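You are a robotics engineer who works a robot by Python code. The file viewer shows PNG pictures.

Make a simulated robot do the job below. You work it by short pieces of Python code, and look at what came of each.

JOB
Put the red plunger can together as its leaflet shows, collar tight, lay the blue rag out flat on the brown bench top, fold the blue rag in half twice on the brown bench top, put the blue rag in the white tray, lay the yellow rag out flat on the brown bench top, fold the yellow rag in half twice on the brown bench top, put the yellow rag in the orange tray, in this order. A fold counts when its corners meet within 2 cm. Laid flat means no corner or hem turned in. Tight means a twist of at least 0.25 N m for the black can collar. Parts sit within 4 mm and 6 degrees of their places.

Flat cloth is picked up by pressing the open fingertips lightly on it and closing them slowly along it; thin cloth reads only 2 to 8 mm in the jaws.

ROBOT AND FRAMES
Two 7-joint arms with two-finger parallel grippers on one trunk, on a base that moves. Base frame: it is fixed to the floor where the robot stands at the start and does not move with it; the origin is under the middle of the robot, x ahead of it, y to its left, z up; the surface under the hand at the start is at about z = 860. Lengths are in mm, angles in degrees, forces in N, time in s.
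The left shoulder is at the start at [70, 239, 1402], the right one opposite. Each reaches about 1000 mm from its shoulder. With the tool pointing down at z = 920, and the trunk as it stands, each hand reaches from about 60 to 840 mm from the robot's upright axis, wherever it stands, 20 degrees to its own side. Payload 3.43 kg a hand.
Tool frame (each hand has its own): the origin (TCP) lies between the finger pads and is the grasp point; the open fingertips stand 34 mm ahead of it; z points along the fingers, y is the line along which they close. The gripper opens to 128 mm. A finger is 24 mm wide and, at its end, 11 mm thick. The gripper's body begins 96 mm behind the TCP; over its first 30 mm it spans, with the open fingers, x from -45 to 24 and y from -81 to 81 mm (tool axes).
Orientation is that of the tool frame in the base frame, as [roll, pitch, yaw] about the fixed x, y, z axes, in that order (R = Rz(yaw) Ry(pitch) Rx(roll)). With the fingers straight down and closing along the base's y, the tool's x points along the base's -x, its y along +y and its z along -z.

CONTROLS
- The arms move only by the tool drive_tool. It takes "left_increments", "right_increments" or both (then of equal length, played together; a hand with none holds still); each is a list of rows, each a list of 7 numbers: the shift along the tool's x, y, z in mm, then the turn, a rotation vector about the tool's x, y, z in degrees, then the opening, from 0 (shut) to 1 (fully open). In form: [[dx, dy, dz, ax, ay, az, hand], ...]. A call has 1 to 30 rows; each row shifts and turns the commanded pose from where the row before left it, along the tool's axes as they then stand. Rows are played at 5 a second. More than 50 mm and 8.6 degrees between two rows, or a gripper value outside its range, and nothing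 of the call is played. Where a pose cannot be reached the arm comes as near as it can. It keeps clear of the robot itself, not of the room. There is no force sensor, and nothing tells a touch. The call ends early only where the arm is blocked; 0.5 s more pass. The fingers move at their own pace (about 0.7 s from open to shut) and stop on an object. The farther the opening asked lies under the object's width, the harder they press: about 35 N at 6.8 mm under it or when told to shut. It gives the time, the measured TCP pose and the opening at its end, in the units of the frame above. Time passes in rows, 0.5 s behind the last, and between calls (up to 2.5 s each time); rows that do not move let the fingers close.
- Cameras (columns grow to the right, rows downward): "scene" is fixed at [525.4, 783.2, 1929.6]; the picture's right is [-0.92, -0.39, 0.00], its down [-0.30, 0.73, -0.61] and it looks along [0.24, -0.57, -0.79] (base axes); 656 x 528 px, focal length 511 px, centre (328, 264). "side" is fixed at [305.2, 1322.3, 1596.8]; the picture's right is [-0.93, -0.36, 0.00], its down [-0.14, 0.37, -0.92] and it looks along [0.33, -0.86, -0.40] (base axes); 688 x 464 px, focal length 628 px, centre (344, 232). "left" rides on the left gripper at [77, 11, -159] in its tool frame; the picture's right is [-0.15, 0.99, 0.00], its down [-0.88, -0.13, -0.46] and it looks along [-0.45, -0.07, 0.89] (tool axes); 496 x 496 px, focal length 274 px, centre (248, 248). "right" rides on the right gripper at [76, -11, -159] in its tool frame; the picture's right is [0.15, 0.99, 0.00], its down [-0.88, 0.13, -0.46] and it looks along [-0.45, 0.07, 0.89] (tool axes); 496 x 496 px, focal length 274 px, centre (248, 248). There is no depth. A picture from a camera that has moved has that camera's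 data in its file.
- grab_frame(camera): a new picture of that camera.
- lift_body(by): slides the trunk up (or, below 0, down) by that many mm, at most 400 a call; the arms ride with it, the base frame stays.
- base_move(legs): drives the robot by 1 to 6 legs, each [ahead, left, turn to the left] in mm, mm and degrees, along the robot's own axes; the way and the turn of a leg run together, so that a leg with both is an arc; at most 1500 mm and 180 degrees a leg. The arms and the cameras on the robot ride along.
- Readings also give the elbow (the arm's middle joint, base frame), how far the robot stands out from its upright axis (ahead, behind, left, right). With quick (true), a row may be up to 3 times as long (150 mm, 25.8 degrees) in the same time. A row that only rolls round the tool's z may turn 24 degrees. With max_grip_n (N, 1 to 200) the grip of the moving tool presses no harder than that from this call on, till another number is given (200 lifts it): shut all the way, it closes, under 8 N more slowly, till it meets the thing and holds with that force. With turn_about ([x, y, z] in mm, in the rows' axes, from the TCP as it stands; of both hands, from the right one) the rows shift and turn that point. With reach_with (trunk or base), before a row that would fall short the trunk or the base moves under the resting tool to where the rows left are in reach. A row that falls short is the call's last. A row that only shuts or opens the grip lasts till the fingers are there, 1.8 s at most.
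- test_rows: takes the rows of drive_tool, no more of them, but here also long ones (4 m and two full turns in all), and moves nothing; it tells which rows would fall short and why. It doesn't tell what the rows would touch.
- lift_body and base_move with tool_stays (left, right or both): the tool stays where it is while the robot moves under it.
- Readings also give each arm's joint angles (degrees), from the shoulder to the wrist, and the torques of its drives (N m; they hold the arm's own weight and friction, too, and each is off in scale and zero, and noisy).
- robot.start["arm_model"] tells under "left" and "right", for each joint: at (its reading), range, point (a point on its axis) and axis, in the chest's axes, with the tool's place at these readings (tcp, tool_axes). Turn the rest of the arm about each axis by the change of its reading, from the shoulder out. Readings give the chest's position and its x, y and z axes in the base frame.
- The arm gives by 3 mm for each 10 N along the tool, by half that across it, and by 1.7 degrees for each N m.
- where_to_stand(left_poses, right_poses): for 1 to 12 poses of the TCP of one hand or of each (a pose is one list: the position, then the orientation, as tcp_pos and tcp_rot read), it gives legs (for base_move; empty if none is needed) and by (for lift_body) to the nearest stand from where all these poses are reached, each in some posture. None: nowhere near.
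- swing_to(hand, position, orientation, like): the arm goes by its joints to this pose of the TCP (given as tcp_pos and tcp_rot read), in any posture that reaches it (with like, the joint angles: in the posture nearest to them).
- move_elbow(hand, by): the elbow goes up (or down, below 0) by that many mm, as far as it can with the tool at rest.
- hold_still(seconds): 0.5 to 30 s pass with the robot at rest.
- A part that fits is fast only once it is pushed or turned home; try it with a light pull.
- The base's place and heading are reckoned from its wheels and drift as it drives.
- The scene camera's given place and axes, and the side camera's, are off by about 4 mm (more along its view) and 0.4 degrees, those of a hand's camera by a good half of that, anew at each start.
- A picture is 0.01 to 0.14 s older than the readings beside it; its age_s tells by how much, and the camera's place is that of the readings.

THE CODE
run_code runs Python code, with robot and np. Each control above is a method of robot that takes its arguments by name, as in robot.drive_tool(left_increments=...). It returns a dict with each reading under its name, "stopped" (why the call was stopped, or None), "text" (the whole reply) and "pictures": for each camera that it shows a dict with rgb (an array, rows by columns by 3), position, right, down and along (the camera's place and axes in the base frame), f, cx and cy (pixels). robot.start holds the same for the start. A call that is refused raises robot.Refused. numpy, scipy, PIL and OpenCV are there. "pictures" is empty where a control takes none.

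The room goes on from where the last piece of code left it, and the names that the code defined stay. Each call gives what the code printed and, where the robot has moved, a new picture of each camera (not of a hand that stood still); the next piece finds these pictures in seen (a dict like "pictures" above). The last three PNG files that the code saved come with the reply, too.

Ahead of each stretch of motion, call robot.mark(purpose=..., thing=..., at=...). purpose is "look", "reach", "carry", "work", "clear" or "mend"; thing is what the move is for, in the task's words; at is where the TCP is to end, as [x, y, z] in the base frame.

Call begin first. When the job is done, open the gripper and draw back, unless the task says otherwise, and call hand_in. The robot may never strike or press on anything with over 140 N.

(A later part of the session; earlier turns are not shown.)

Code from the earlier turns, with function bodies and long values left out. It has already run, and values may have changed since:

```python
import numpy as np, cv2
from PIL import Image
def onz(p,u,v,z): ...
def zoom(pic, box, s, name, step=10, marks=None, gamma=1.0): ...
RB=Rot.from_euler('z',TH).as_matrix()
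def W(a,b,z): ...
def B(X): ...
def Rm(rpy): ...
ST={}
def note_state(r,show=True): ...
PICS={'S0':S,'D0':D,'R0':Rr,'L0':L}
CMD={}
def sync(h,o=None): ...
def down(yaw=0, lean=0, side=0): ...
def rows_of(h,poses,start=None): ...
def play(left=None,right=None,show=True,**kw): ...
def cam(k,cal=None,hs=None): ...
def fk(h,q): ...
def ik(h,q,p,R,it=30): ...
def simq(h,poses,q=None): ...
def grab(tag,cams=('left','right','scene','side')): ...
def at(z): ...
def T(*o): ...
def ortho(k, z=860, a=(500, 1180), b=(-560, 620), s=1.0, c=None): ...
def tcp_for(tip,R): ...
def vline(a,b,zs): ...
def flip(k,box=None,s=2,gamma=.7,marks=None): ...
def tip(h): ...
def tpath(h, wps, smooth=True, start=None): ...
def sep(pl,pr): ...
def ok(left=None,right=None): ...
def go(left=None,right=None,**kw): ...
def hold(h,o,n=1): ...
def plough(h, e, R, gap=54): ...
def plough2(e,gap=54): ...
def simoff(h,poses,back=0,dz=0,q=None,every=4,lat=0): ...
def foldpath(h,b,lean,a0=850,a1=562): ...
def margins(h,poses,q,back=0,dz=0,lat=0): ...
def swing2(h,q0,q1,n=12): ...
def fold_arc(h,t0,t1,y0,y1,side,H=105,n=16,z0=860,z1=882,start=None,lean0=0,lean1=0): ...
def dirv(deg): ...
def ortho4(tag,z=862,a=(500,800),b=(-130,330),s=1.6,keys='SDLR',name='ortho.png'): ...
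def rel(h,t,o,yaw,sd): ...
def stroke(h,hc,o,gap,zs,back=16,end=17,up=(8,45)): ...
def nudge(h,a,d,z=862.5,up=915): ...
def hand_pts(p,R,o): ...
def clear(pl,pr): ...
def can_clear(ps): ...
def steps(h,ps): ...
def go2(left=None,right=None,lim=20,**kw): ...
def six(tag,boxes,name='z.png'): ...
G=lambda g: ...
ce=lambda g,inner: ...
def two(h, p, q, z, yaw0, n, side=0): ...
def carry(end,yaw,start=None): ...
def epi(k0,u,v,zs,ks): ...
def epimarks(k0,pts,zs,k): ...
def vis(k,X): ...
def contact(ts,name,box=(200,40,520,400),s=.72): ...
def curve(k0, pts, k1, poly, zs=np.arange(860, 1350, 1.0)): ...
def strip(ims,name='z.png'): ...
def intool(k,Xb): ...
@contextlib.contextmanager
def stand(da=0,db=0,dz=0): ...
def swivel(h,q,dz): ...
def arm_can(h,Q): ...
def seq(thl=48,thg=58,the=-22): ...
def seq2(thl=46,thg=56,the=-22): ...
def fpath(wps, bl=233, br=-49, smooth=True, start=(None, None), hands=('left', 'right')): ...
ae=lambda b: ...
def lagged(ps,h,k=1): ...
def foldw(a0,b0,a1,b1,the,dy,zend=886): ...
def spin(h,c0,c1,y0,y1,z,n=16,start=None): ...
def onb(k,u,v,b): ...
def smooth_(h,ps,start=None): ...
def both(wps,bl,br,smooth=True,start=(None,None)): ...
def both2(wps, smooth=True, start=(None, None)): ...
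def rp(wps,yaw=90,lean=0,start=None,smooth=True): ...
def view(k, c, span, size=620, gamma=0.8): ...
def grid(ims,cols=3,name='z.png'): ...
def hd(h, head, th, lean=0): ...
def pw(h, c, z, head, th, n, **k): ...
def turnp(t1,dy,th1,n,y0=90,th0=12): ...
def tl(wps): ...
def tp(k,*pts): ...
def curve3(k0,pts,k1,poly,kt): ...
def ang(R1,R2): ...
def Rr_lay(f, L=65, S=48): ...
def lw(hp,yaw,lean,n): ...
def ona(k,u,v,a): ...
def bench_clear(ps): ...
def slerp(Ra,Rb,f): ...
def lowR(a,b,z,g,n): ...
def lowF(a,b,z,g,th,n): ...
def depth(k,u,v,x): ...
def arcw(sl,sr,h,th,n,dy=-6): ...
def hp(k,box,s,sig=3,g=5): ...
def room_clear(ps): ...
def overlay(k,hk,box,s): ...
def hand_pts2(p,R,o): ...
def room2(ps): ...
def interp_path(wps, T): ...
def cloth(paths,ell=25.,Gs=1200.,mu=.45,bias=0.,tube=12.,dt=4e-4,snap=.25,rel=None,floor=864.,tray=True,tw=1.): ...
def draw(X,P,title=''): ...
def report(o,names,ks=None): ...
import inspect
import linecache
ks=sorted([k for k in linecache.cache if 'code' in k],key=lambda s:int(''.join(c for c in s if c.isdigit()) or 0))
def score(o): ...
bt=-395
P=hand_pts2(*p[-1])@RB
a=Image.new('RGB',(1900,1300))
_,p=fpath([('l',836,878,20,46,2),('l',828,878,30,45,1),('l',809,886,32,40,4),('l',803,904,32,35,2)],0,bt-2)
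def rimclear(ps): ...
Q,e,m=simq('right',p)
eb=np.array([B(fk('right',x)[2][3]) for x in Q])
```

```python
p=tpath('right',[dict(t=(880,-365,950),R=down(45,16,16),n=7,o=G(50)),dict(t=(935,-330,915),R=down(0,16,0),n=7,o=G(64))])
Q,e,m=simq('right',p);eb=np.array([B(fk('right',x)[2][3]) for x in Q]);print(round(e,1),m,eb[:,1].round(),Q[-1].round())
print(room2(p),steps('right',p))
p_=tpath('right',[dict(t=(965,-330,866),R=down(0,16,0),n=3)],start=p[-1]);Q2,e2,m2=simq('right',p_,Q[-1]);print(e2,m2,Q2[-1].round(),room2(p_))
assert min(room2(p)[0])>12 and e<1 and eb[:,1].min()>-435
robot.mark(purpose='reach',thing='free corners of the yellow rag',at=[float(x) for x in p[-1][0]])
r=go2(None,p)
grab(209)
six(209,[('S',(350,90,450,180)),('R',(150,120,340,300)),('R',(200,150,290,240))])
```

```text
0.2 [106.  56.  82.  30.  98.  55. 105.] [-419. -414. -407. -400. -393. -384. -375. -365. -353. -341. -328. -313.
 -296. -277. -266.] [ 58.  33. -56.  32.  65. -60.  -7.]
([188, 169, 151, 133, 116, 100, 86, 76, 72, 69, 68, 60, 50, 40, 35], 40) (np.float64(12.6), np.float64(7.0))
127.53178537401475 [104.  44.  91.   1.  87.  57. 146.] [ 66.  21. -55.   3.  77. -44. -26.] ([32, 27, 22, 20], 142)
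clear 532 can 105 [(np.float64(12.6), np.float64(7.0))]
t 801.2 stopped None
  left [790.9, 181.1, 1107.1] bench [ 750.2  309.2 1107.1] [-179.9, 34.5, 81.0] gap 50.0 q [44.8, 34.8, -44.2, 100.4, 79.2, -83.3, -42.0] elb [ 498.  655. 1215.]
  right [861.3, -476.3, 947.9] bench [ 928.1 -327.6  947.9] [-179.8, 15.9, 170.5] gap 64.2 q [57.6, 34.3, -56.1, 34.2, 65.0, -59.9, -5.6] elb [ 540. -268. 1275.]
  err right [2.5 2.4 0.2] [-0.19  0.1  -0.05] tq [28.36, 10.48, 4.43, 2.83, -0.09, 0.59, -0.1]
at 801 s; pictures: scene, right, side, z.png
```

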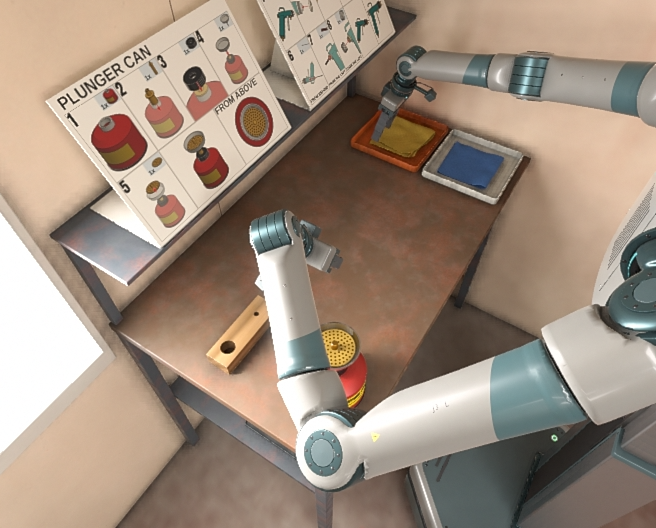

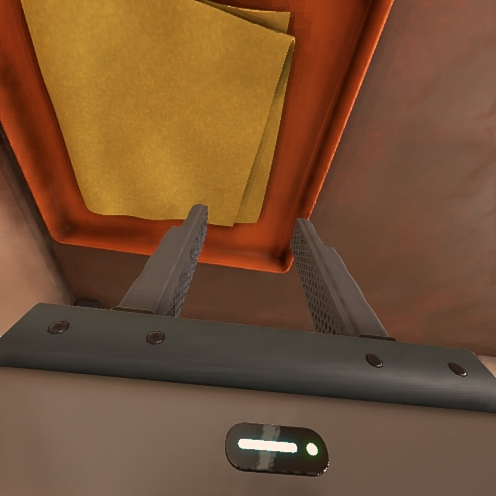

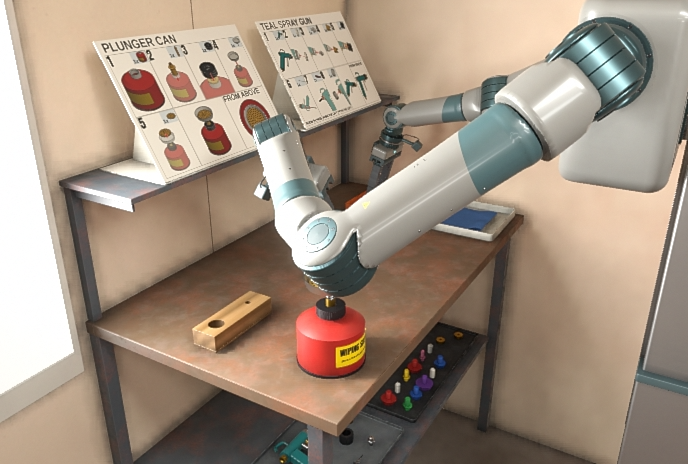

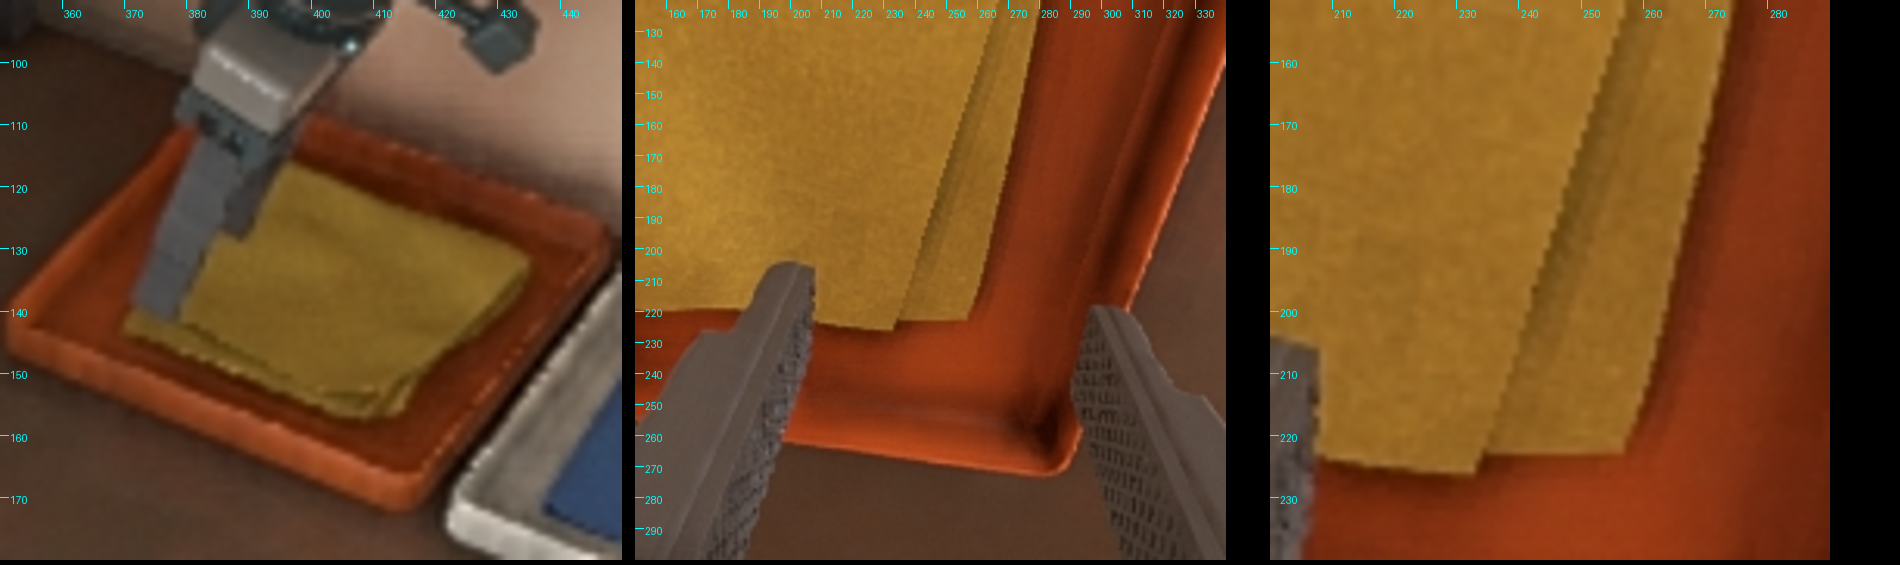

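```python
for z in(866,868,870,873):
    print(z,[B(onz(cam('R209'),u,v,z)).round(1).tolist()[:2] for u,v in[(233,226),(257,223),(295,38),(291,12),(88,211)]])
print('top',T(('R209',233,226),('R208',156,216),('R207',168,225)))
print('next',T(('R209',257,223),('R208',162,235),('S208',370,143)))
a=Image.new('RGB',(1900,1000))
a.paste(ortho('R209',868,a=(790,1020),b=(-500,-280),s=4),(0,0))
a.paste(hp('R209',(195,0,315,240),4,sig=4,g=9),(900,0))
a.paste(zoom(PICS['R209'],(195,0,315,240),4,None,gamma=.7),(1400,0))
a.save('z.png')
```

```text
866 [[977.9, -341.6], [970.1, -319.0], [825.7, -319.2], [814.3, -324.6], [984.1, -482.0]]
868 [[976.3, -341.6], [968.6, -319.2], [825.6, -319.4], [814.3, -324.7], [982.5, -480.6]]
870 [[974.7, -341.6], [967.1, -319.4], [825.4, -319.6], [814.2, -324.9], [980.8, -479.3]]
873 [[972.3, -341.6], [964.8, -319.7], [825.2, -319.9], [814.1, -325.1], [978.3, -477.3]]
top (array([ 974.7, -341.8,  871.6]), [1.0, 1.9, 0.9])
next (array([ 967.4, -319.1,  870. ]), [0.4, 0.6, 0.4])
at 801 s; pictures: z.png
```

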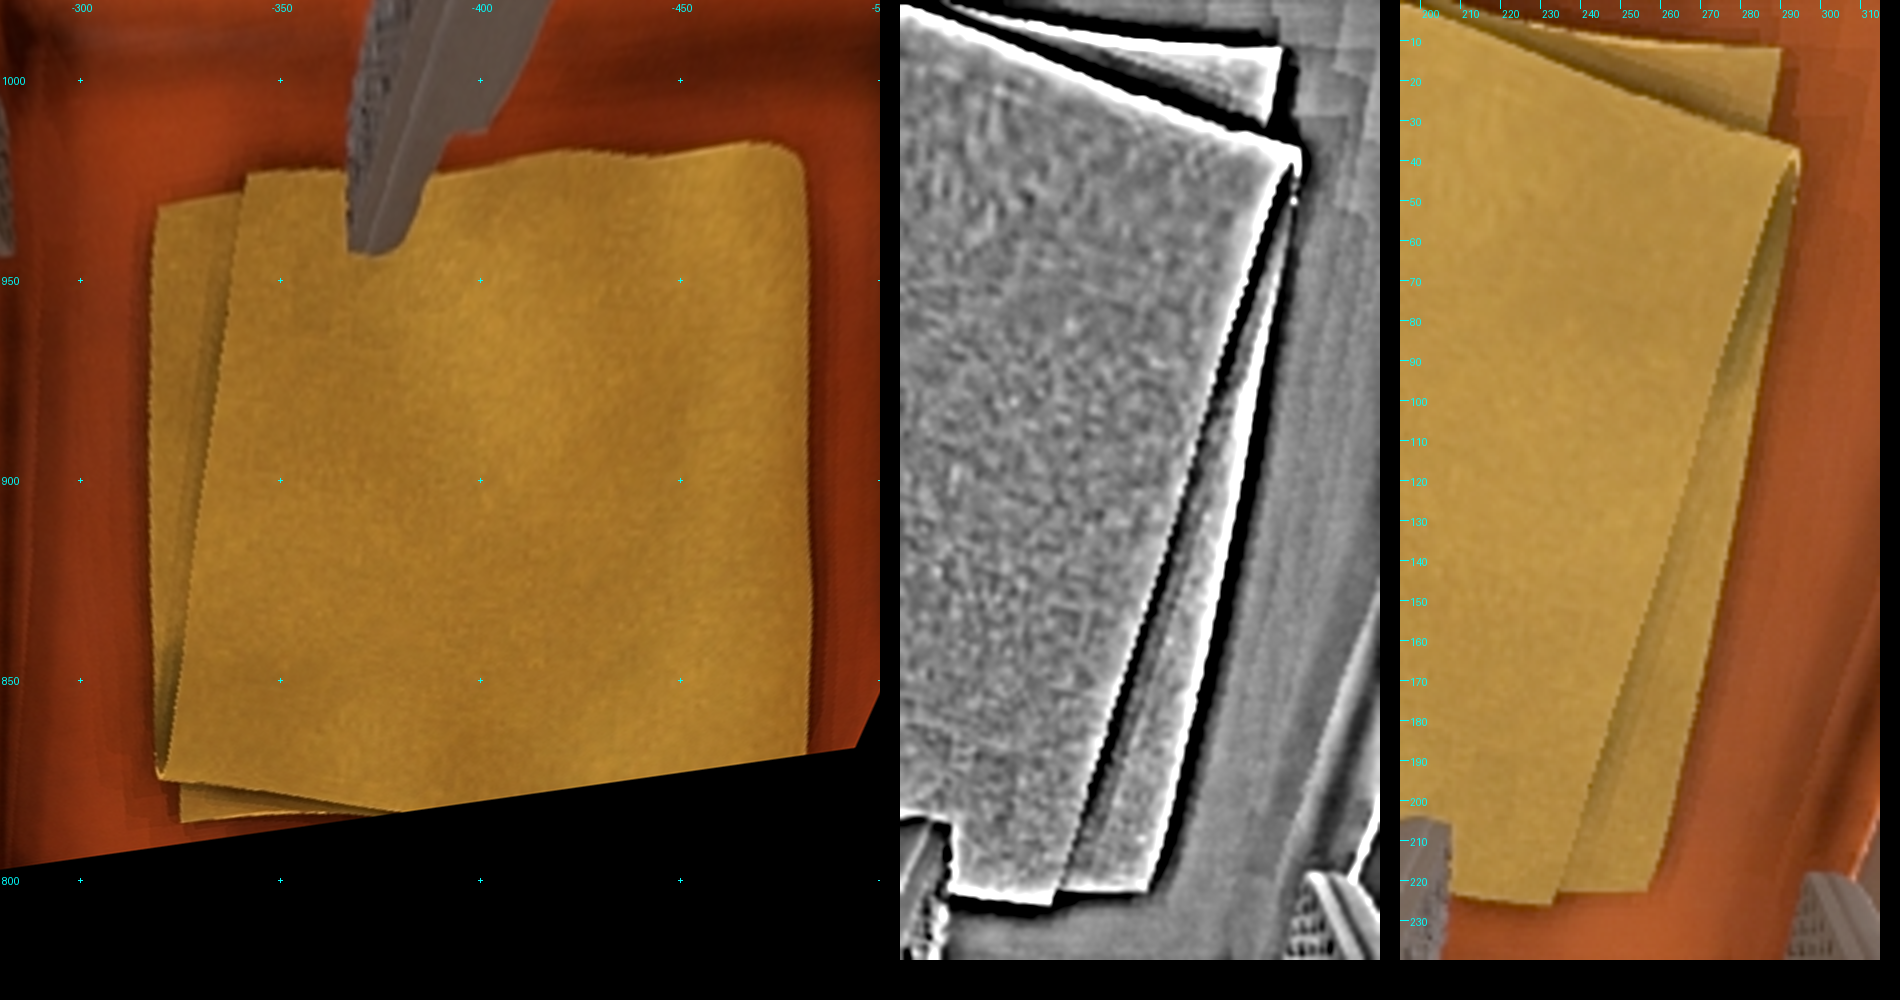

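```python
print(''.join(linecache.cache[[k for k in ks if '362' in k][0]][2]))
ims=[ortho('R%d'%t,866,a=(470,700),b=(-40,170),s=3) for t in(191,193,194,195)]+[ortho('R190',866,a=(600,830),b=(0,210),s=3),ortho('L190',866,a=(600,830),b=(0,210),s=3)]
grid(ims,3,'z.png')
print(ST['trunk travel left (down, up)'])
for ln in(16,20,24):
    for dz in(0,):
        p_=tpath('right',[dict(t=(960,-335,868),R=down(0,ln,0),n=4)]);Q2,e2,m2=simq('right',p_);print(ln,round(e2,1),m2,Q2[-1].round(),room2(p_))
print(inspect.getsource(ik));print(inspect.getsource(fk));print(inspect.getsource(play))
```

```text
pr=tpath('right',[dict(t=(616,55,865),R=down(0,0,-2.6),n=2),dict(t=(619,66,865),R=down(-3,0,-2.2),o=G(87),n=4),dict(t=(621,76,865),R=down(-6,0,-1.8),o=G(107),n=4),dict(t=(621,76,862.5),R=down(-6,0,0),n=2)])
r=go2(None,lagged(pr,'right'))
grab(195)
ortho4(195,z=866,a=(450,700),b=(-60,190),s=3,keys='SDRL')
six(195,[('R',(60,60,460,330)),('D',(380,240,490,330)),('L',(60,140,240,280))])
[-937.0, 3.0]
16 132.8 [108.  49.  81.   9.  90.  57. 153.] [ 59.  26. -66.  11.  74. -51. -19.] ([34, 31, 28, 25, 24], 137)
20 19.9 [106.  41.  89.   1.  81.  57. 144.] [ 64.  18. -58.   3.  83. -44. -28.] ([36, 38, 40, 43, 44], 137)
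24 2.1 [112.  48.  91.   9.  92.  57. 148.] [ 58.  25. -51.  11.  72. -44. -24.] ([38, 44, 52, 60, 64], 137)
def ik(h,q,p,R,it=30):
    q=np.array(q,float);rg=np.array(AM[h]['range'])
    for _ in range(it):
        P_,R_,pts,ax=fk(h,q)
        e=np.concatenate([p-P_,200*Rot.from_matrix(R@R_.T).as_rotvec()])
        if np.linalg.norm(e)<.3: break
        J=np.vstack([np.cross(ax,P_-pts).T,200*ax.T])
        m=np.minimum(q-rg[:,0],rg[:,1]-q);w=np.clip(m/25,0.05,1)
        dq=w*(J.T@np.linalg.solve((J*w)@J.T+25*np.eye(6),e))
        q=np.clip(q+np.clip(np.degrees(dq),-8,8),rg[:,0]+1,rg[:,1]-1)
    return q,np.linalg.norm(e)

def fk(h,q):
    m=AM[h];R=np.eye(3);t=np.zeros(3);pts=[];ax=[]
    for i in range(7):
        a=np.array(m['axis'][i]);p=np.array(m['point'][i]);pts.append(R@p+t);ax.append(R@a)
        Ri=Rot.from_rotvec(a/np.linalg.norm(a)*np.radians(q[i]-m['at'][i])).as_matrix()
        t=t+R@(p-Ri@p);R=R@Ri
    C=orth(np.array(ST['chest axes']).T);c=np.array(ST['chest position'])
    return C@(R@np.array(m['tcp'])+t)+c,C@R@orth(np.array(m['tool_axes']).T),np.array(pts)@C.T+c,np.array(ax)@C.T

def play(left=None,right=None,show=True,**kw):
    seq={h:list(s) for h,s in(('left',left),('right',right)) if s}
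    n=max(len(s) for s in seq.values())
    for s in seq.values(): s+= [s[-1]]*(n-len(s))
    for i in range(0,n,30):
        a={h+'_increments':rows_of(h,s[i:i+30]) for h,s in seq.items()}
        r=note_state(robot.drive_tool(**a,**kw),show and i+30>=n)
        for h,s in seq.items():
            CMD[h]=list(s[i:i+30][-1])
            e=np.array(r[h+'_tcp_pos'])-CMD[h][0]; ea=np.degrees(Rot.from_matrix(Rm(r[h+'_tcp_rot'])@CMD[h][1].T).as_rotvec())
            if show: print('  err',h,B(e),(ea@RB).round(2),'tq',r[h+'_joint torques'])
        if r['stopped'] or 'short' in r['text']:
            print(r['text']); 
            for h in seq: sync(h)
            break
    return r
at 801 s; pictures: z.png
```

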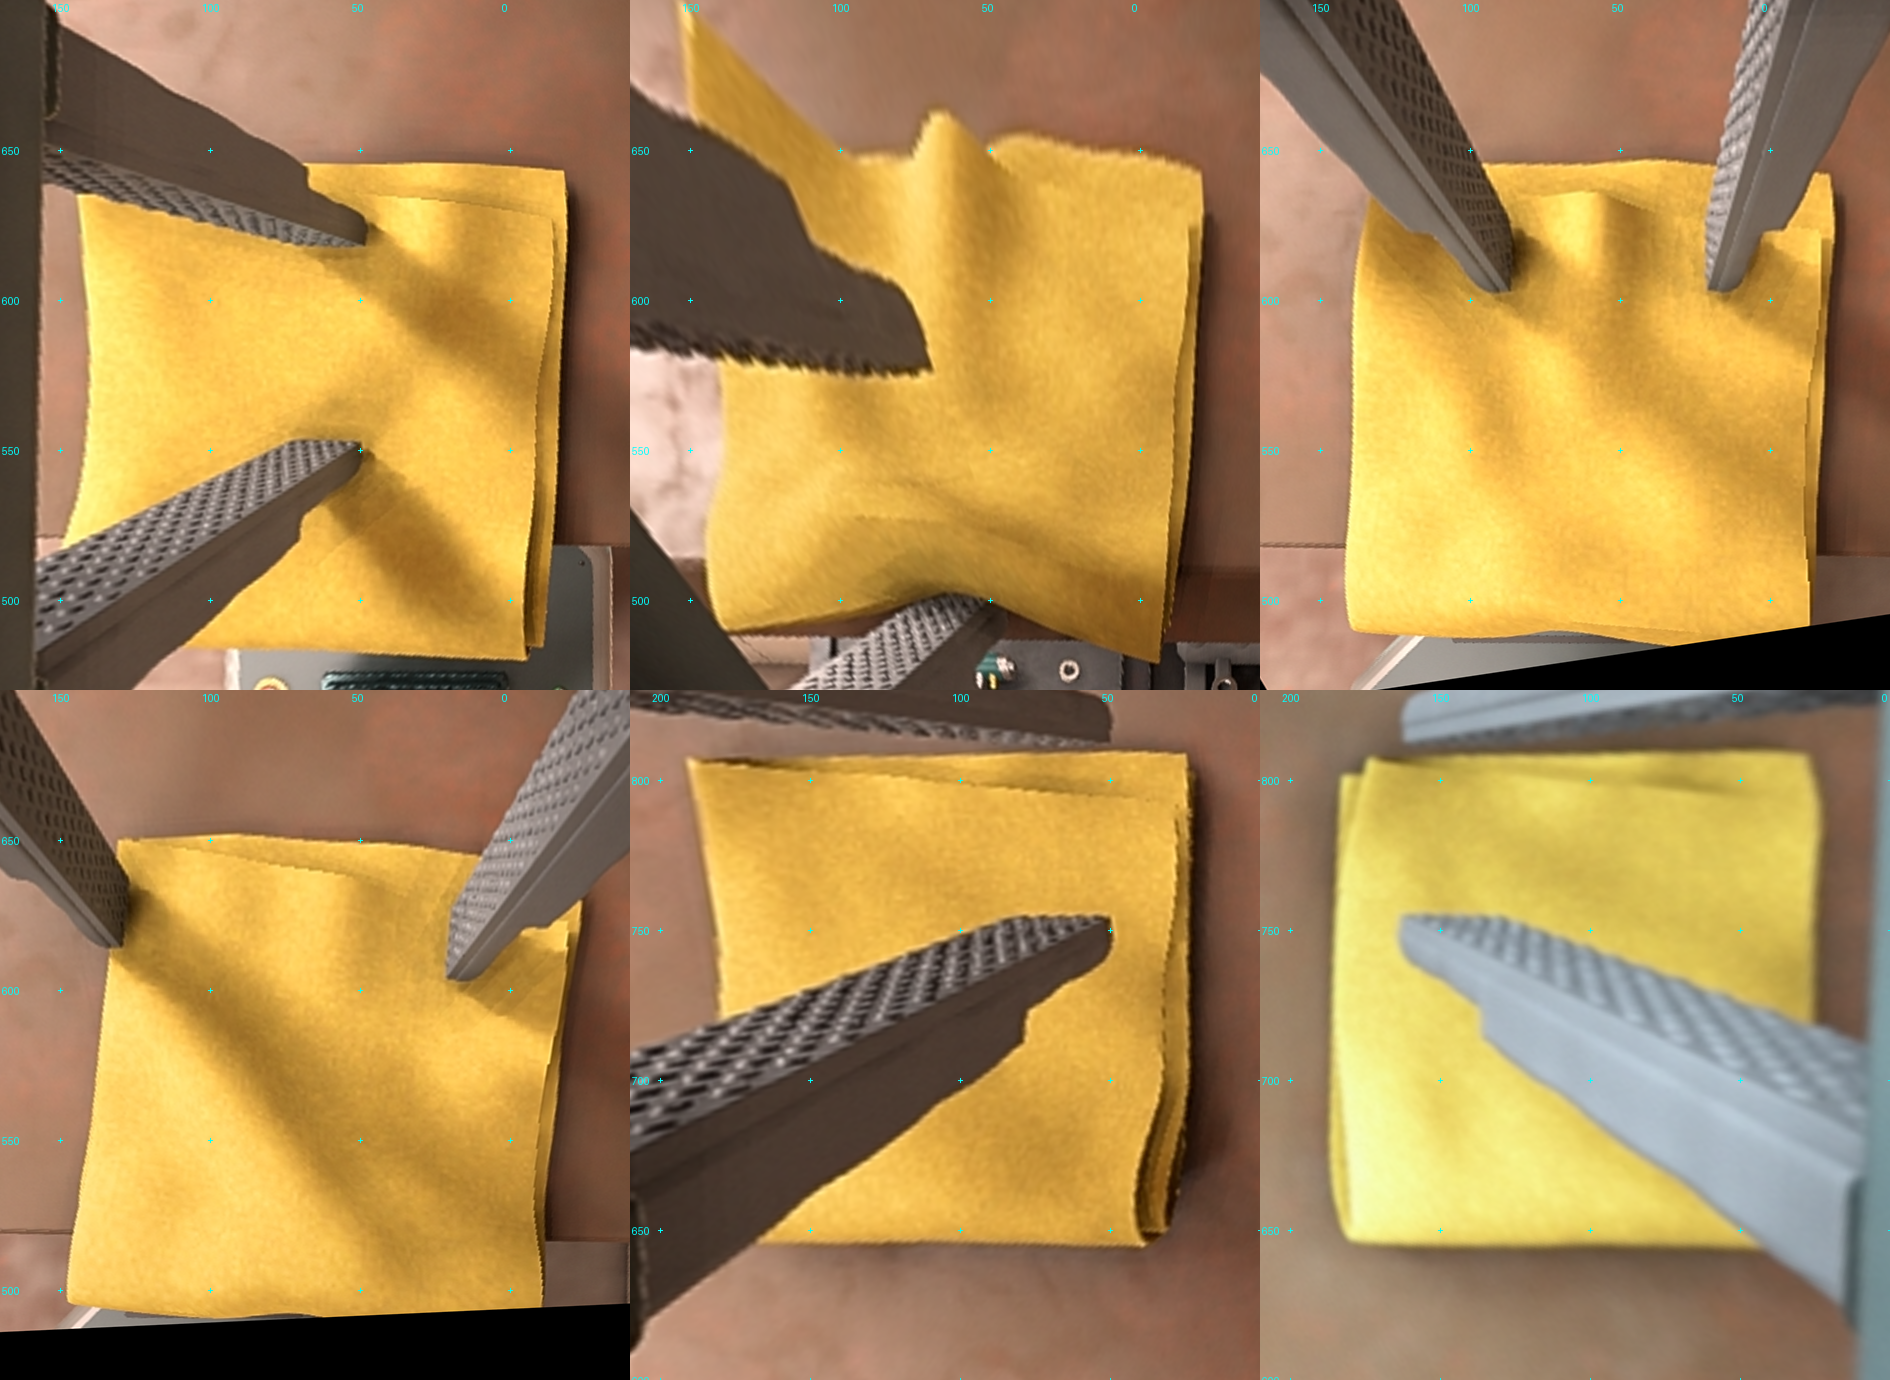

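```python
p=tpath('right',[dict(t=(966,-334,868),R=down(0,16,0),o=G(15),n=4)])
print(robot.test_rows(right_increments=rows_of('right',p))['text'])
c0=list(ST['chest position']);print(B(np.array(c0)))
for dz in(30,50,70):
    ST['chest position']=[c0[0],c0[1],c0[2]-dz]
    Q,e,m=simq('right',[tuple(CMD['right'])]+p);print(dz,round(e,1),m,Q[-1].round(),B(fk('right',Q[-1])[2][3]).round(),'left',arm_can('left',[np.array(ST['left_joint angles'])]))
ST['chest position']=c0
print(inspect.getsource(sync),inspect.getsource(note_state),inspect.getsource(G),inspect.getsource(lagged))
```

```text
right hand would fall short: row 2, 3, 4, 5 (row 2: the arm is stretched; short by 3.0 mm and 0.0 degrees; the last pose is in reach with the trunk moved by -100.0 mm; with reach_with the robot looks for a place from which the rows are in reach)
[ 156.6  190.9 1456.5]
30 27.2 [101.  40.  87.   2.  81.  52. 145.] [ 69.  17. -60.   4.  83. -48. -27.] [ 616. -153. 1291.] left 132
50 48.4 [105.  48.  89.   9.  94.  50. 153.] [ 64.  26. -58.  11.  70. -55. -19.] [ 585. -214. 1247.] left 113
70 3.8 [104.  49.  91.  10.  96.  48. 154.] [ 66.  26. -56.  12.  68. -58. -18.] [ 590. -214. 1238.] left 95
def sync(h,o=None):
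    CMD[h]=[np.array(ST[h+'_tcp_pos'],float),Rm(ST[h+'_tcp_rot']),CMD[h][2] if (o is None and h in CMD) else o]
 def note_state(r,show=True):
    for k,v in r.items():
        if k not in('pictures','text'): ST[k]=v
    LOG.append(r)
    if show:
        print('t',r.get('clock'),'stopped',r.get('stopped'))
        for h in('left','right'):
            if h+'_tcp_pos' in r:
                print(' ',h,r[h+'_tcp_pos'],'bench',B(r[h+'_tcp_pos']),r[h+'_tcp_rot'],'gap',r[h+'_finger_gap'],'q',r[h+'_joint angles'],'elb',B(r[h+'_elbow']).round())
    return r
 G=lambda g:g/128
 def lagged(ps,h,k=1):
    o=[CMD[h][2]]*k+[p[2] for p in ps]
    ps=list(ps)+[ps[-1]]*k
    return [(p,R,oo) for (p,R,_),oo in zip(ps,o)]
at 801 s; pictures: scene, side
```

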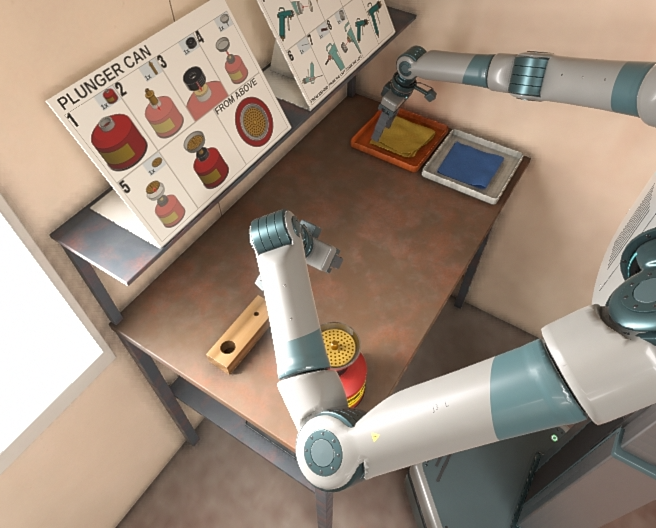

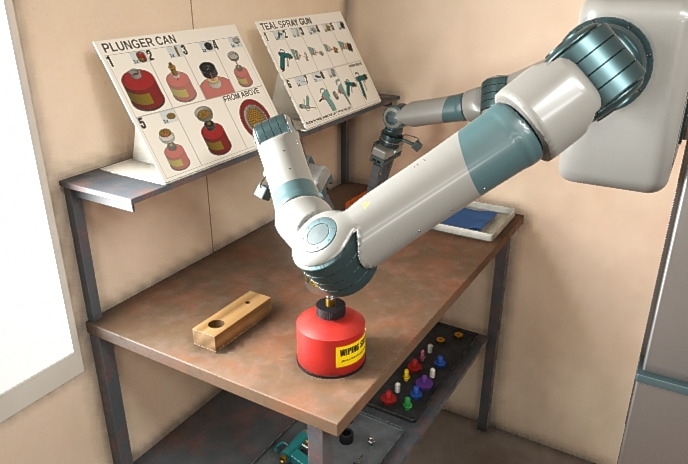

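```python
c0=list(ST['chest position']);ST['chest position']=[c0[0],c0[1],c0[2]-100]
Q,e,m=simq('left',[tuple(CMD['left'])]*3);print('left',round(e,1),m,arm_can('left',Q),B(fk('left',Q[-1])[2][3]).round())
ST['chest position']=c0
assert arm_can('left',Q)>60
robot.mark(purpose='reach',thing='free corners of the yellow rag',at=[float(x) for x in W(957,-334,914)])
r=note_state(robot.lift_body(by=-100,tool_stays='both'))
print(r['text'][:300])
sync('left');
e=np.array(ST['right_tcp_pos'])-CMD['right'][0];print(B(e))
```

```text
left 0.1 [117.  58. 106.  40.  79.  25. 137.] 124 [ 529.  655. 1156.]
t 803.5 stopped None
  left [791.4, 180.2, 1109.5] bench [ 750.8  308.3 1109.5] [-179.9, 34.5, 81.0] gap 50.0 q [53.1, 35.1, -41.9, 104.3, 85.1, -90.3, -34.1] elb [ 529.  654. 1158.]
  right [859.5, -475.1, 947.8] bench [ 926.1 -326.7  947.8] [-179.8, 15.9, 170.5] gap 64.2 q [61.6, 42.3, -57.6, 51.4, 65.0, -70.3, 3.9] elb [ 520. -320. 1212.]
clock: 803.5
left_tcp_pos: [791.4, 180.2, 1109.5]
left_tcp_rot: [-179.9, 34.5, 81.0]
left_finger_gap: 50.0
left_joint angles: [53.1, 35.1, -41.9, 104.3, 85.1, -90.3, -34.1]
left_joint torques: [16.65, 6.73, 11.77, 4.18, 0.34, 0.31, -0.16]
left_elbow: [630.1, 558.0, 1157.9]
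right_tcp_pos: [859.5, -47
[0.5 3.3 0.1]
at 803 s; pictures: scene, side
```

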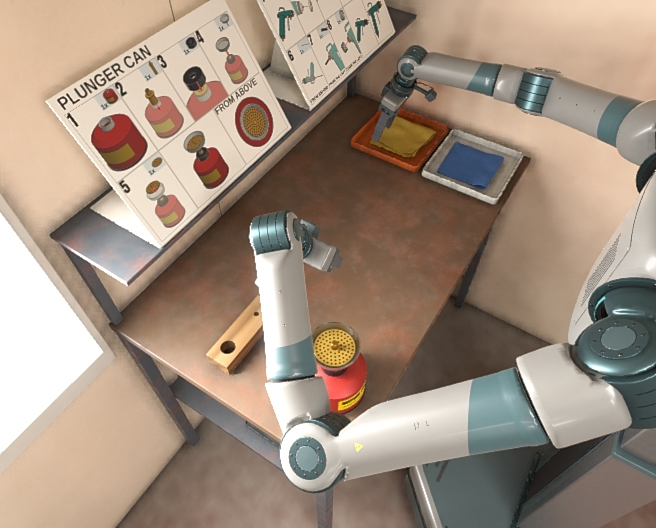

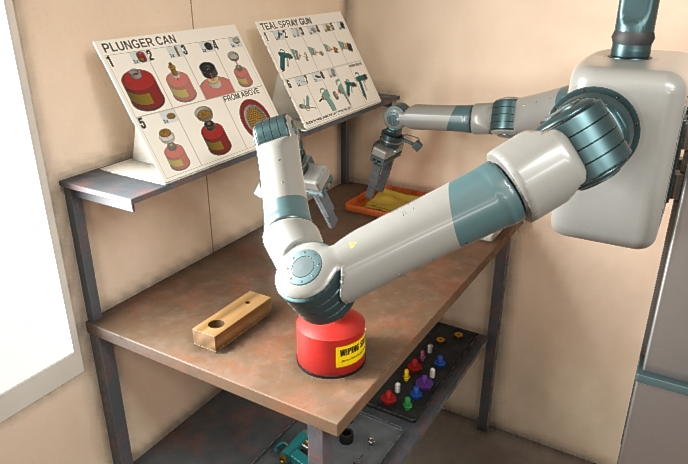

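```python
sync('right')
p=tpath('right',[dict(t=(962,-333,893),R=down(0,17,5),o=G(16),n=4),dict(t=(968,-334,880),R=down(0,17,6),n=3)])
Q,e,m=simq('right',p);print(round(e,1),m,Q[-1].round(),room2(p))
assert min(room2(p)[0])>12
r=go2(None,p)
grab(210)
def mtip(h): return B(np.array(ST[h+'_tcp_pos'])+34*Rm(ST[h+'_tcp_rot'])[:,2])
print(mtip('right'))
a=Image.new('RGB',(1900,900))
a.paste(zoom(PICS['R210'],(190,150,320,280),6.9,None,gamma=.7),(0,0))
a.paste(ortho('R210',870,a=(900,1010),b=(-400,-290),s=8),(950,0))
a.save('z.png')
```

```text
0.3 [106.  57.  87.  34. 100.  45. 168.] [ 64.  34. -60.  36.  60. -64.   1.] ([32, 29, 25, 22, 20, 19, 18, 18], 147)
clear 520 can 107 [(np.float64(8.6), np.float64(1.2))]
t 805.4 stopped None
  left [791.4, 180.3, 1109.0] bench [ 750.8  308.4 1109. ] [-179.9, 34.5, 81.0] gap 50.0 q [53.1, 35.1, -41.9, 104.4, 85.0, -90.3, -34.1] elb [ 529.  654. 1158.]
  right [891.0, -485.5, 912.7] bench [ 958.9 -331.8  912.7] [-174.2, 17.3, 171.0] gap 16.5 q [63.3, 34.4, -59.5, 37.1, 59.6, -63.5, 0.5] elb [ 555. -271. 1205.]
  err right [ 0.8 -1.3  0.4] [ 0.19 -0.3   0.56] tq [30.28, 8.78, 4.98, 3.5, -0.26, 0.71, -0.12]
[ 969.  -335.1  880.4]
at 805 s; pictures: scene, right, side, z.png
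```

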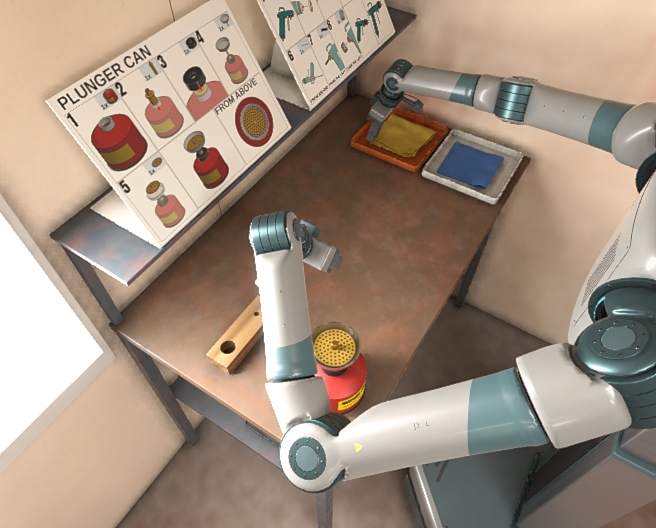

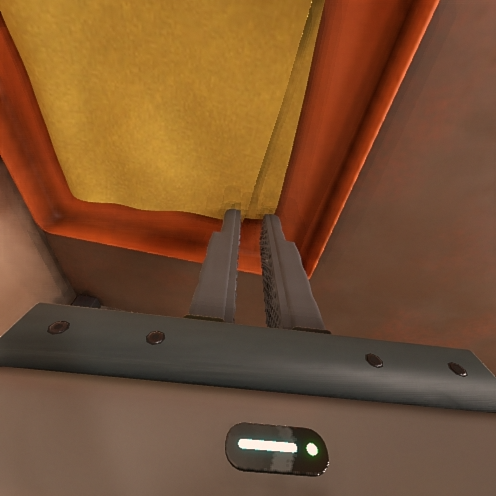

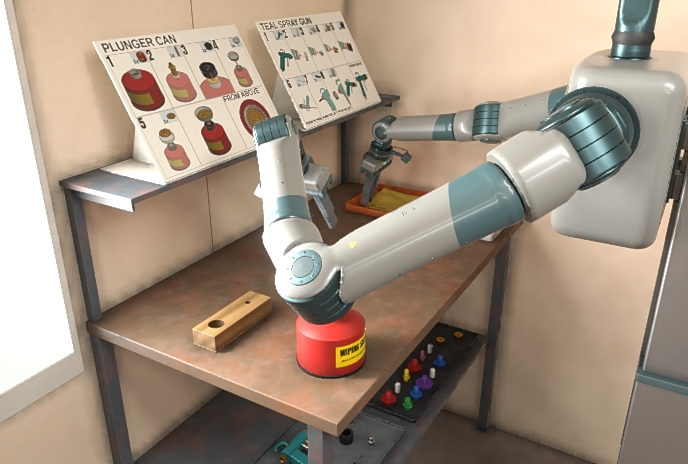

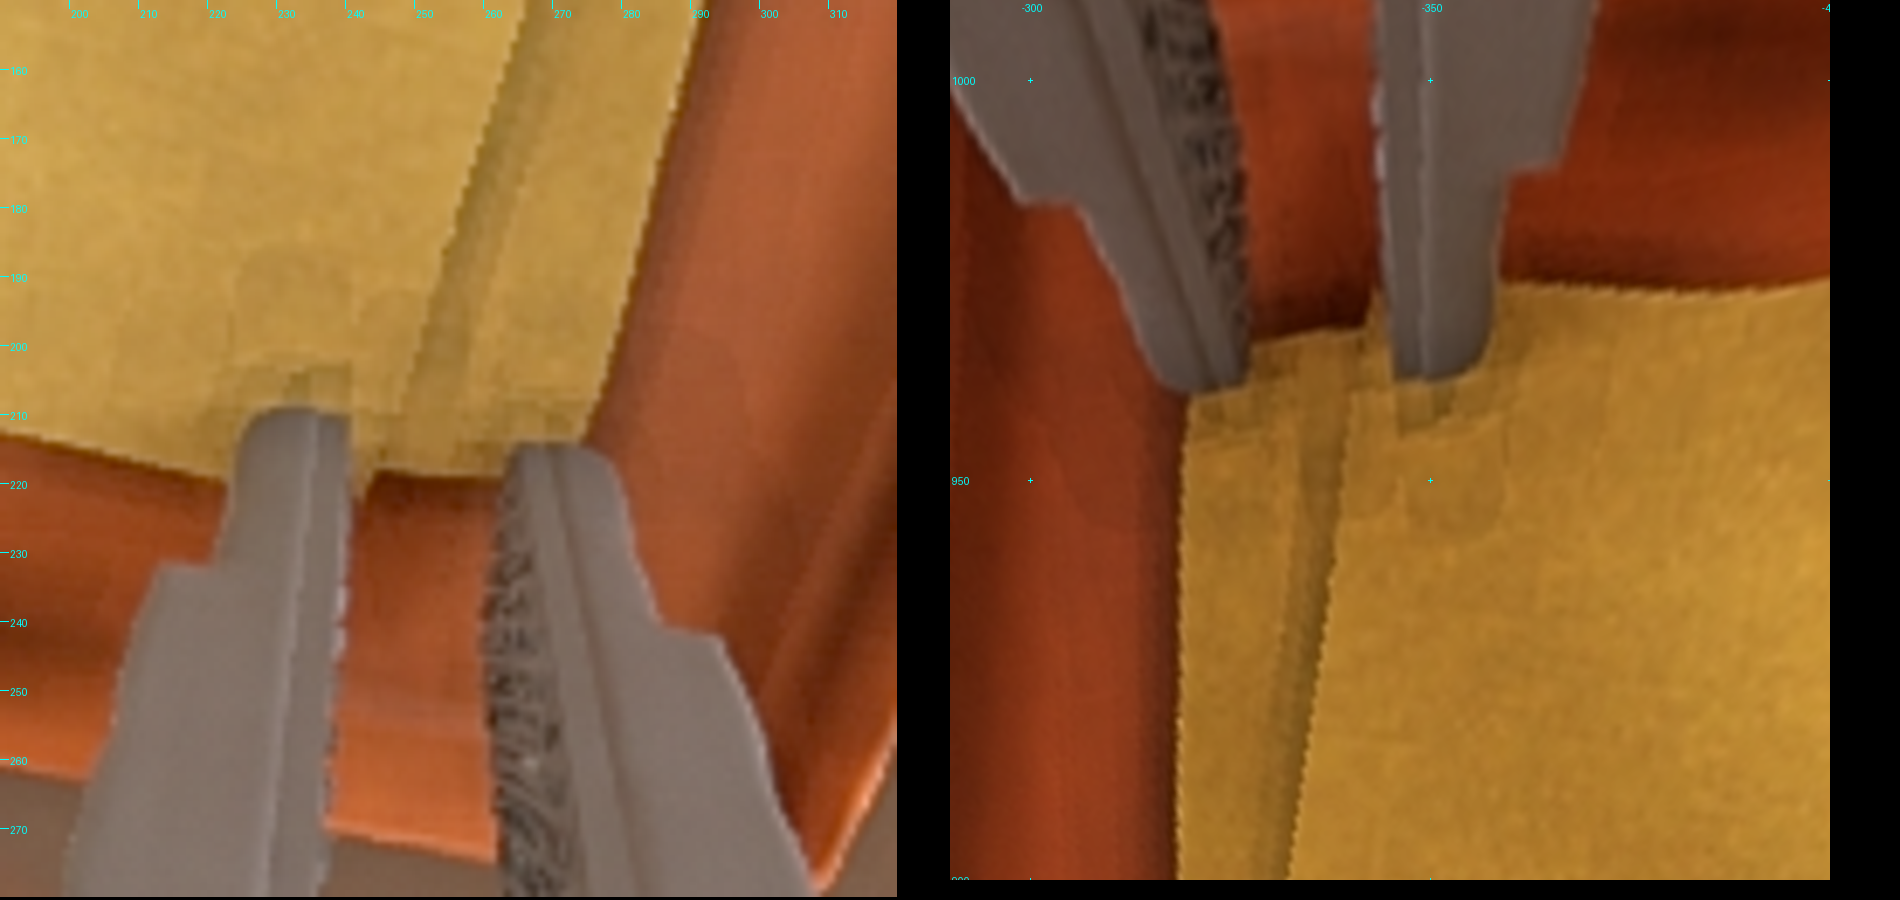

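```python
p=tpath('right',[dict(t=(967,-333,874),n=2),dict(t=(967,-333,870.5),n=2)])
robot.mark(purpose='work',thing='yellow rag: square its free corners',at=[float(x) for x in p[-1][0]])
r=go2(None,p)
grab(211)
print(mtip('right'))
def corner_view(tag):
    a=Image.new('RGB',(1900,900))
    a.paste(zoom(PICS['R%d'%tag],(190,150,320,280),6.9,None,gamma=.7),(0,0))
    a.paste(ortho('R%d'%tag,870,a=(900,1010),b=(-400,-290),s=8),(950,0))
    a.save('z.png')
corner_view(211)
```

```text
clear 519 can 107 [(np.float64(3.1), np.float64(0.0))]
t 806.8 stopped None
  left [791.2, 180.5, 1109.1] bench [ 750.6  308.6 1109.1] [-179.9, 34.5, 81.0] gap 50.0 q [53.1, 35.1, -41.9, 104.3, 85.0, -90.3, -34.1] elb [ 529.  654. 1158.]
  right [890.9, -484.2, 903.5] bench [ 958.6 -330.5  903.5] [-174.2, 17.1, 170.7] gap 16.5 q [62.8, 33.7, -59.4, 35.8, 59.4, -62.7, 0.6] elb [ 557. -264. 1200.]
  err right [ 1.5 -1.1  0.7] [ 0.19 -0.1   0.26] tq [28.48, 7.99, 4.78, 3.03, -0.04, 0.49, -0.04]
[ 968.6 -333.9  871.2]
at 807 s; pictures: scene, right, side, z.png
```

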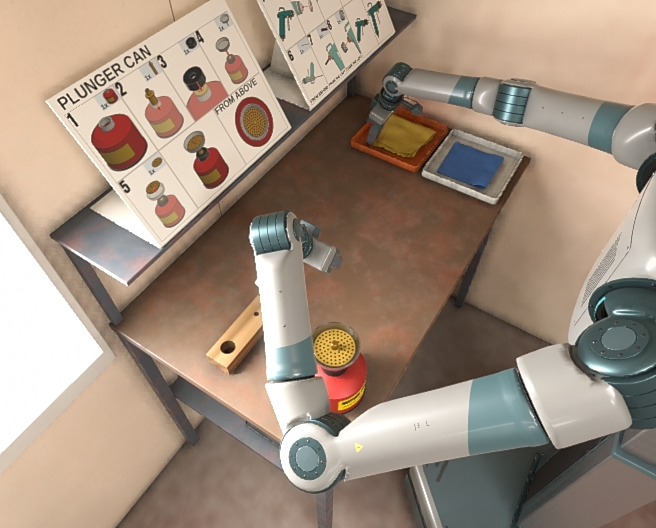

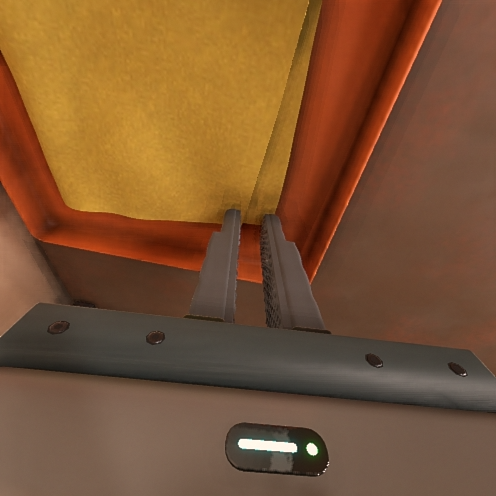

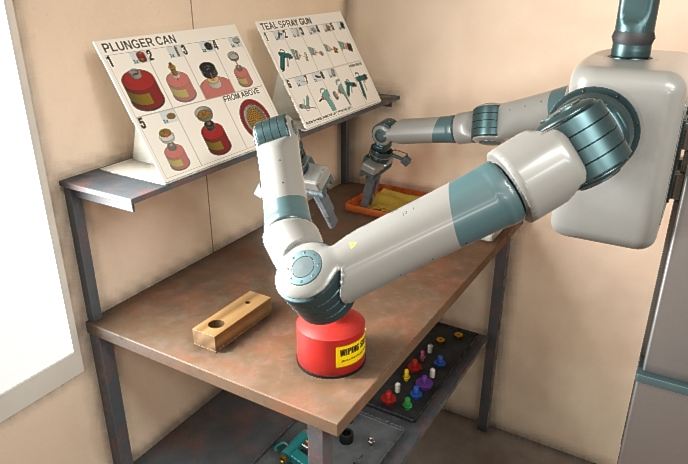

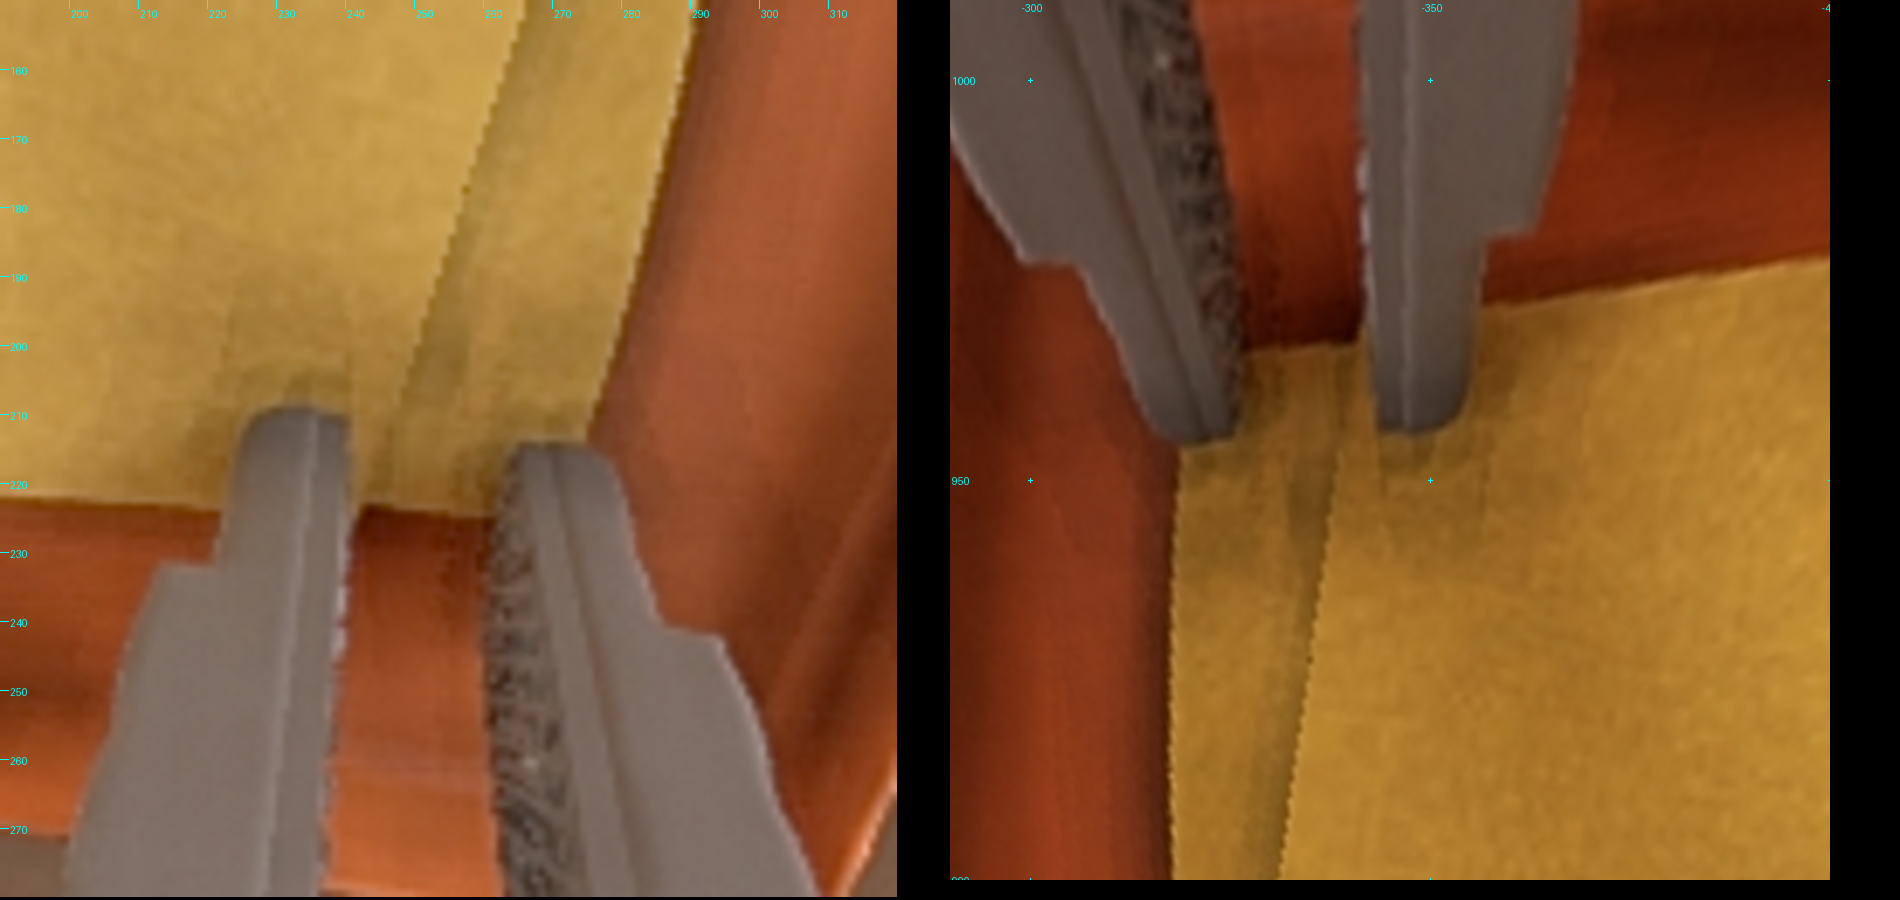

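```python
p=tpath('right',[dict(t=(967,-333,869),n=2),dict(o=G(9),n=2),dict(n=1)],smooth=False)
r=go2(None,p)
grab(212)
print(mtip('right'))
corner_view(212)
```

```text
clear 519 can 107 [(np.float64(0.8), np.float64(0.0))]
t 808.1 stopped None
  left [791.3, 180.7, 1109.0] bench [ 750.6  308.8 1109. ] [-179.9, 34.5, 81.0] gap 50.0 q [53.1, 35.0, -41.9, 104.2, 85.0, -90.3, -34.2] elb [ 529.  654. 1158.]
  right [891.4, -484.3, 904.0] bench [ 959.1 -330.5  904. ] [-174.1, 17.3, 170.8] gap 7.4 q [62.8, 33.6, -59.4, 35.8, 59.2, -62.5, 0.7] elb [ 558. -265. 1203.]
  err right [ 2.  -1.1  2.7] [ 0.1  -0.3   0.33] tq [25.82, 7.78, 3.28, 3.12, 0.02, 0.1, 0.03]
[ 969.2 -334.   871.7]
at 808 s; pictures: scene, right, side, z.png
```

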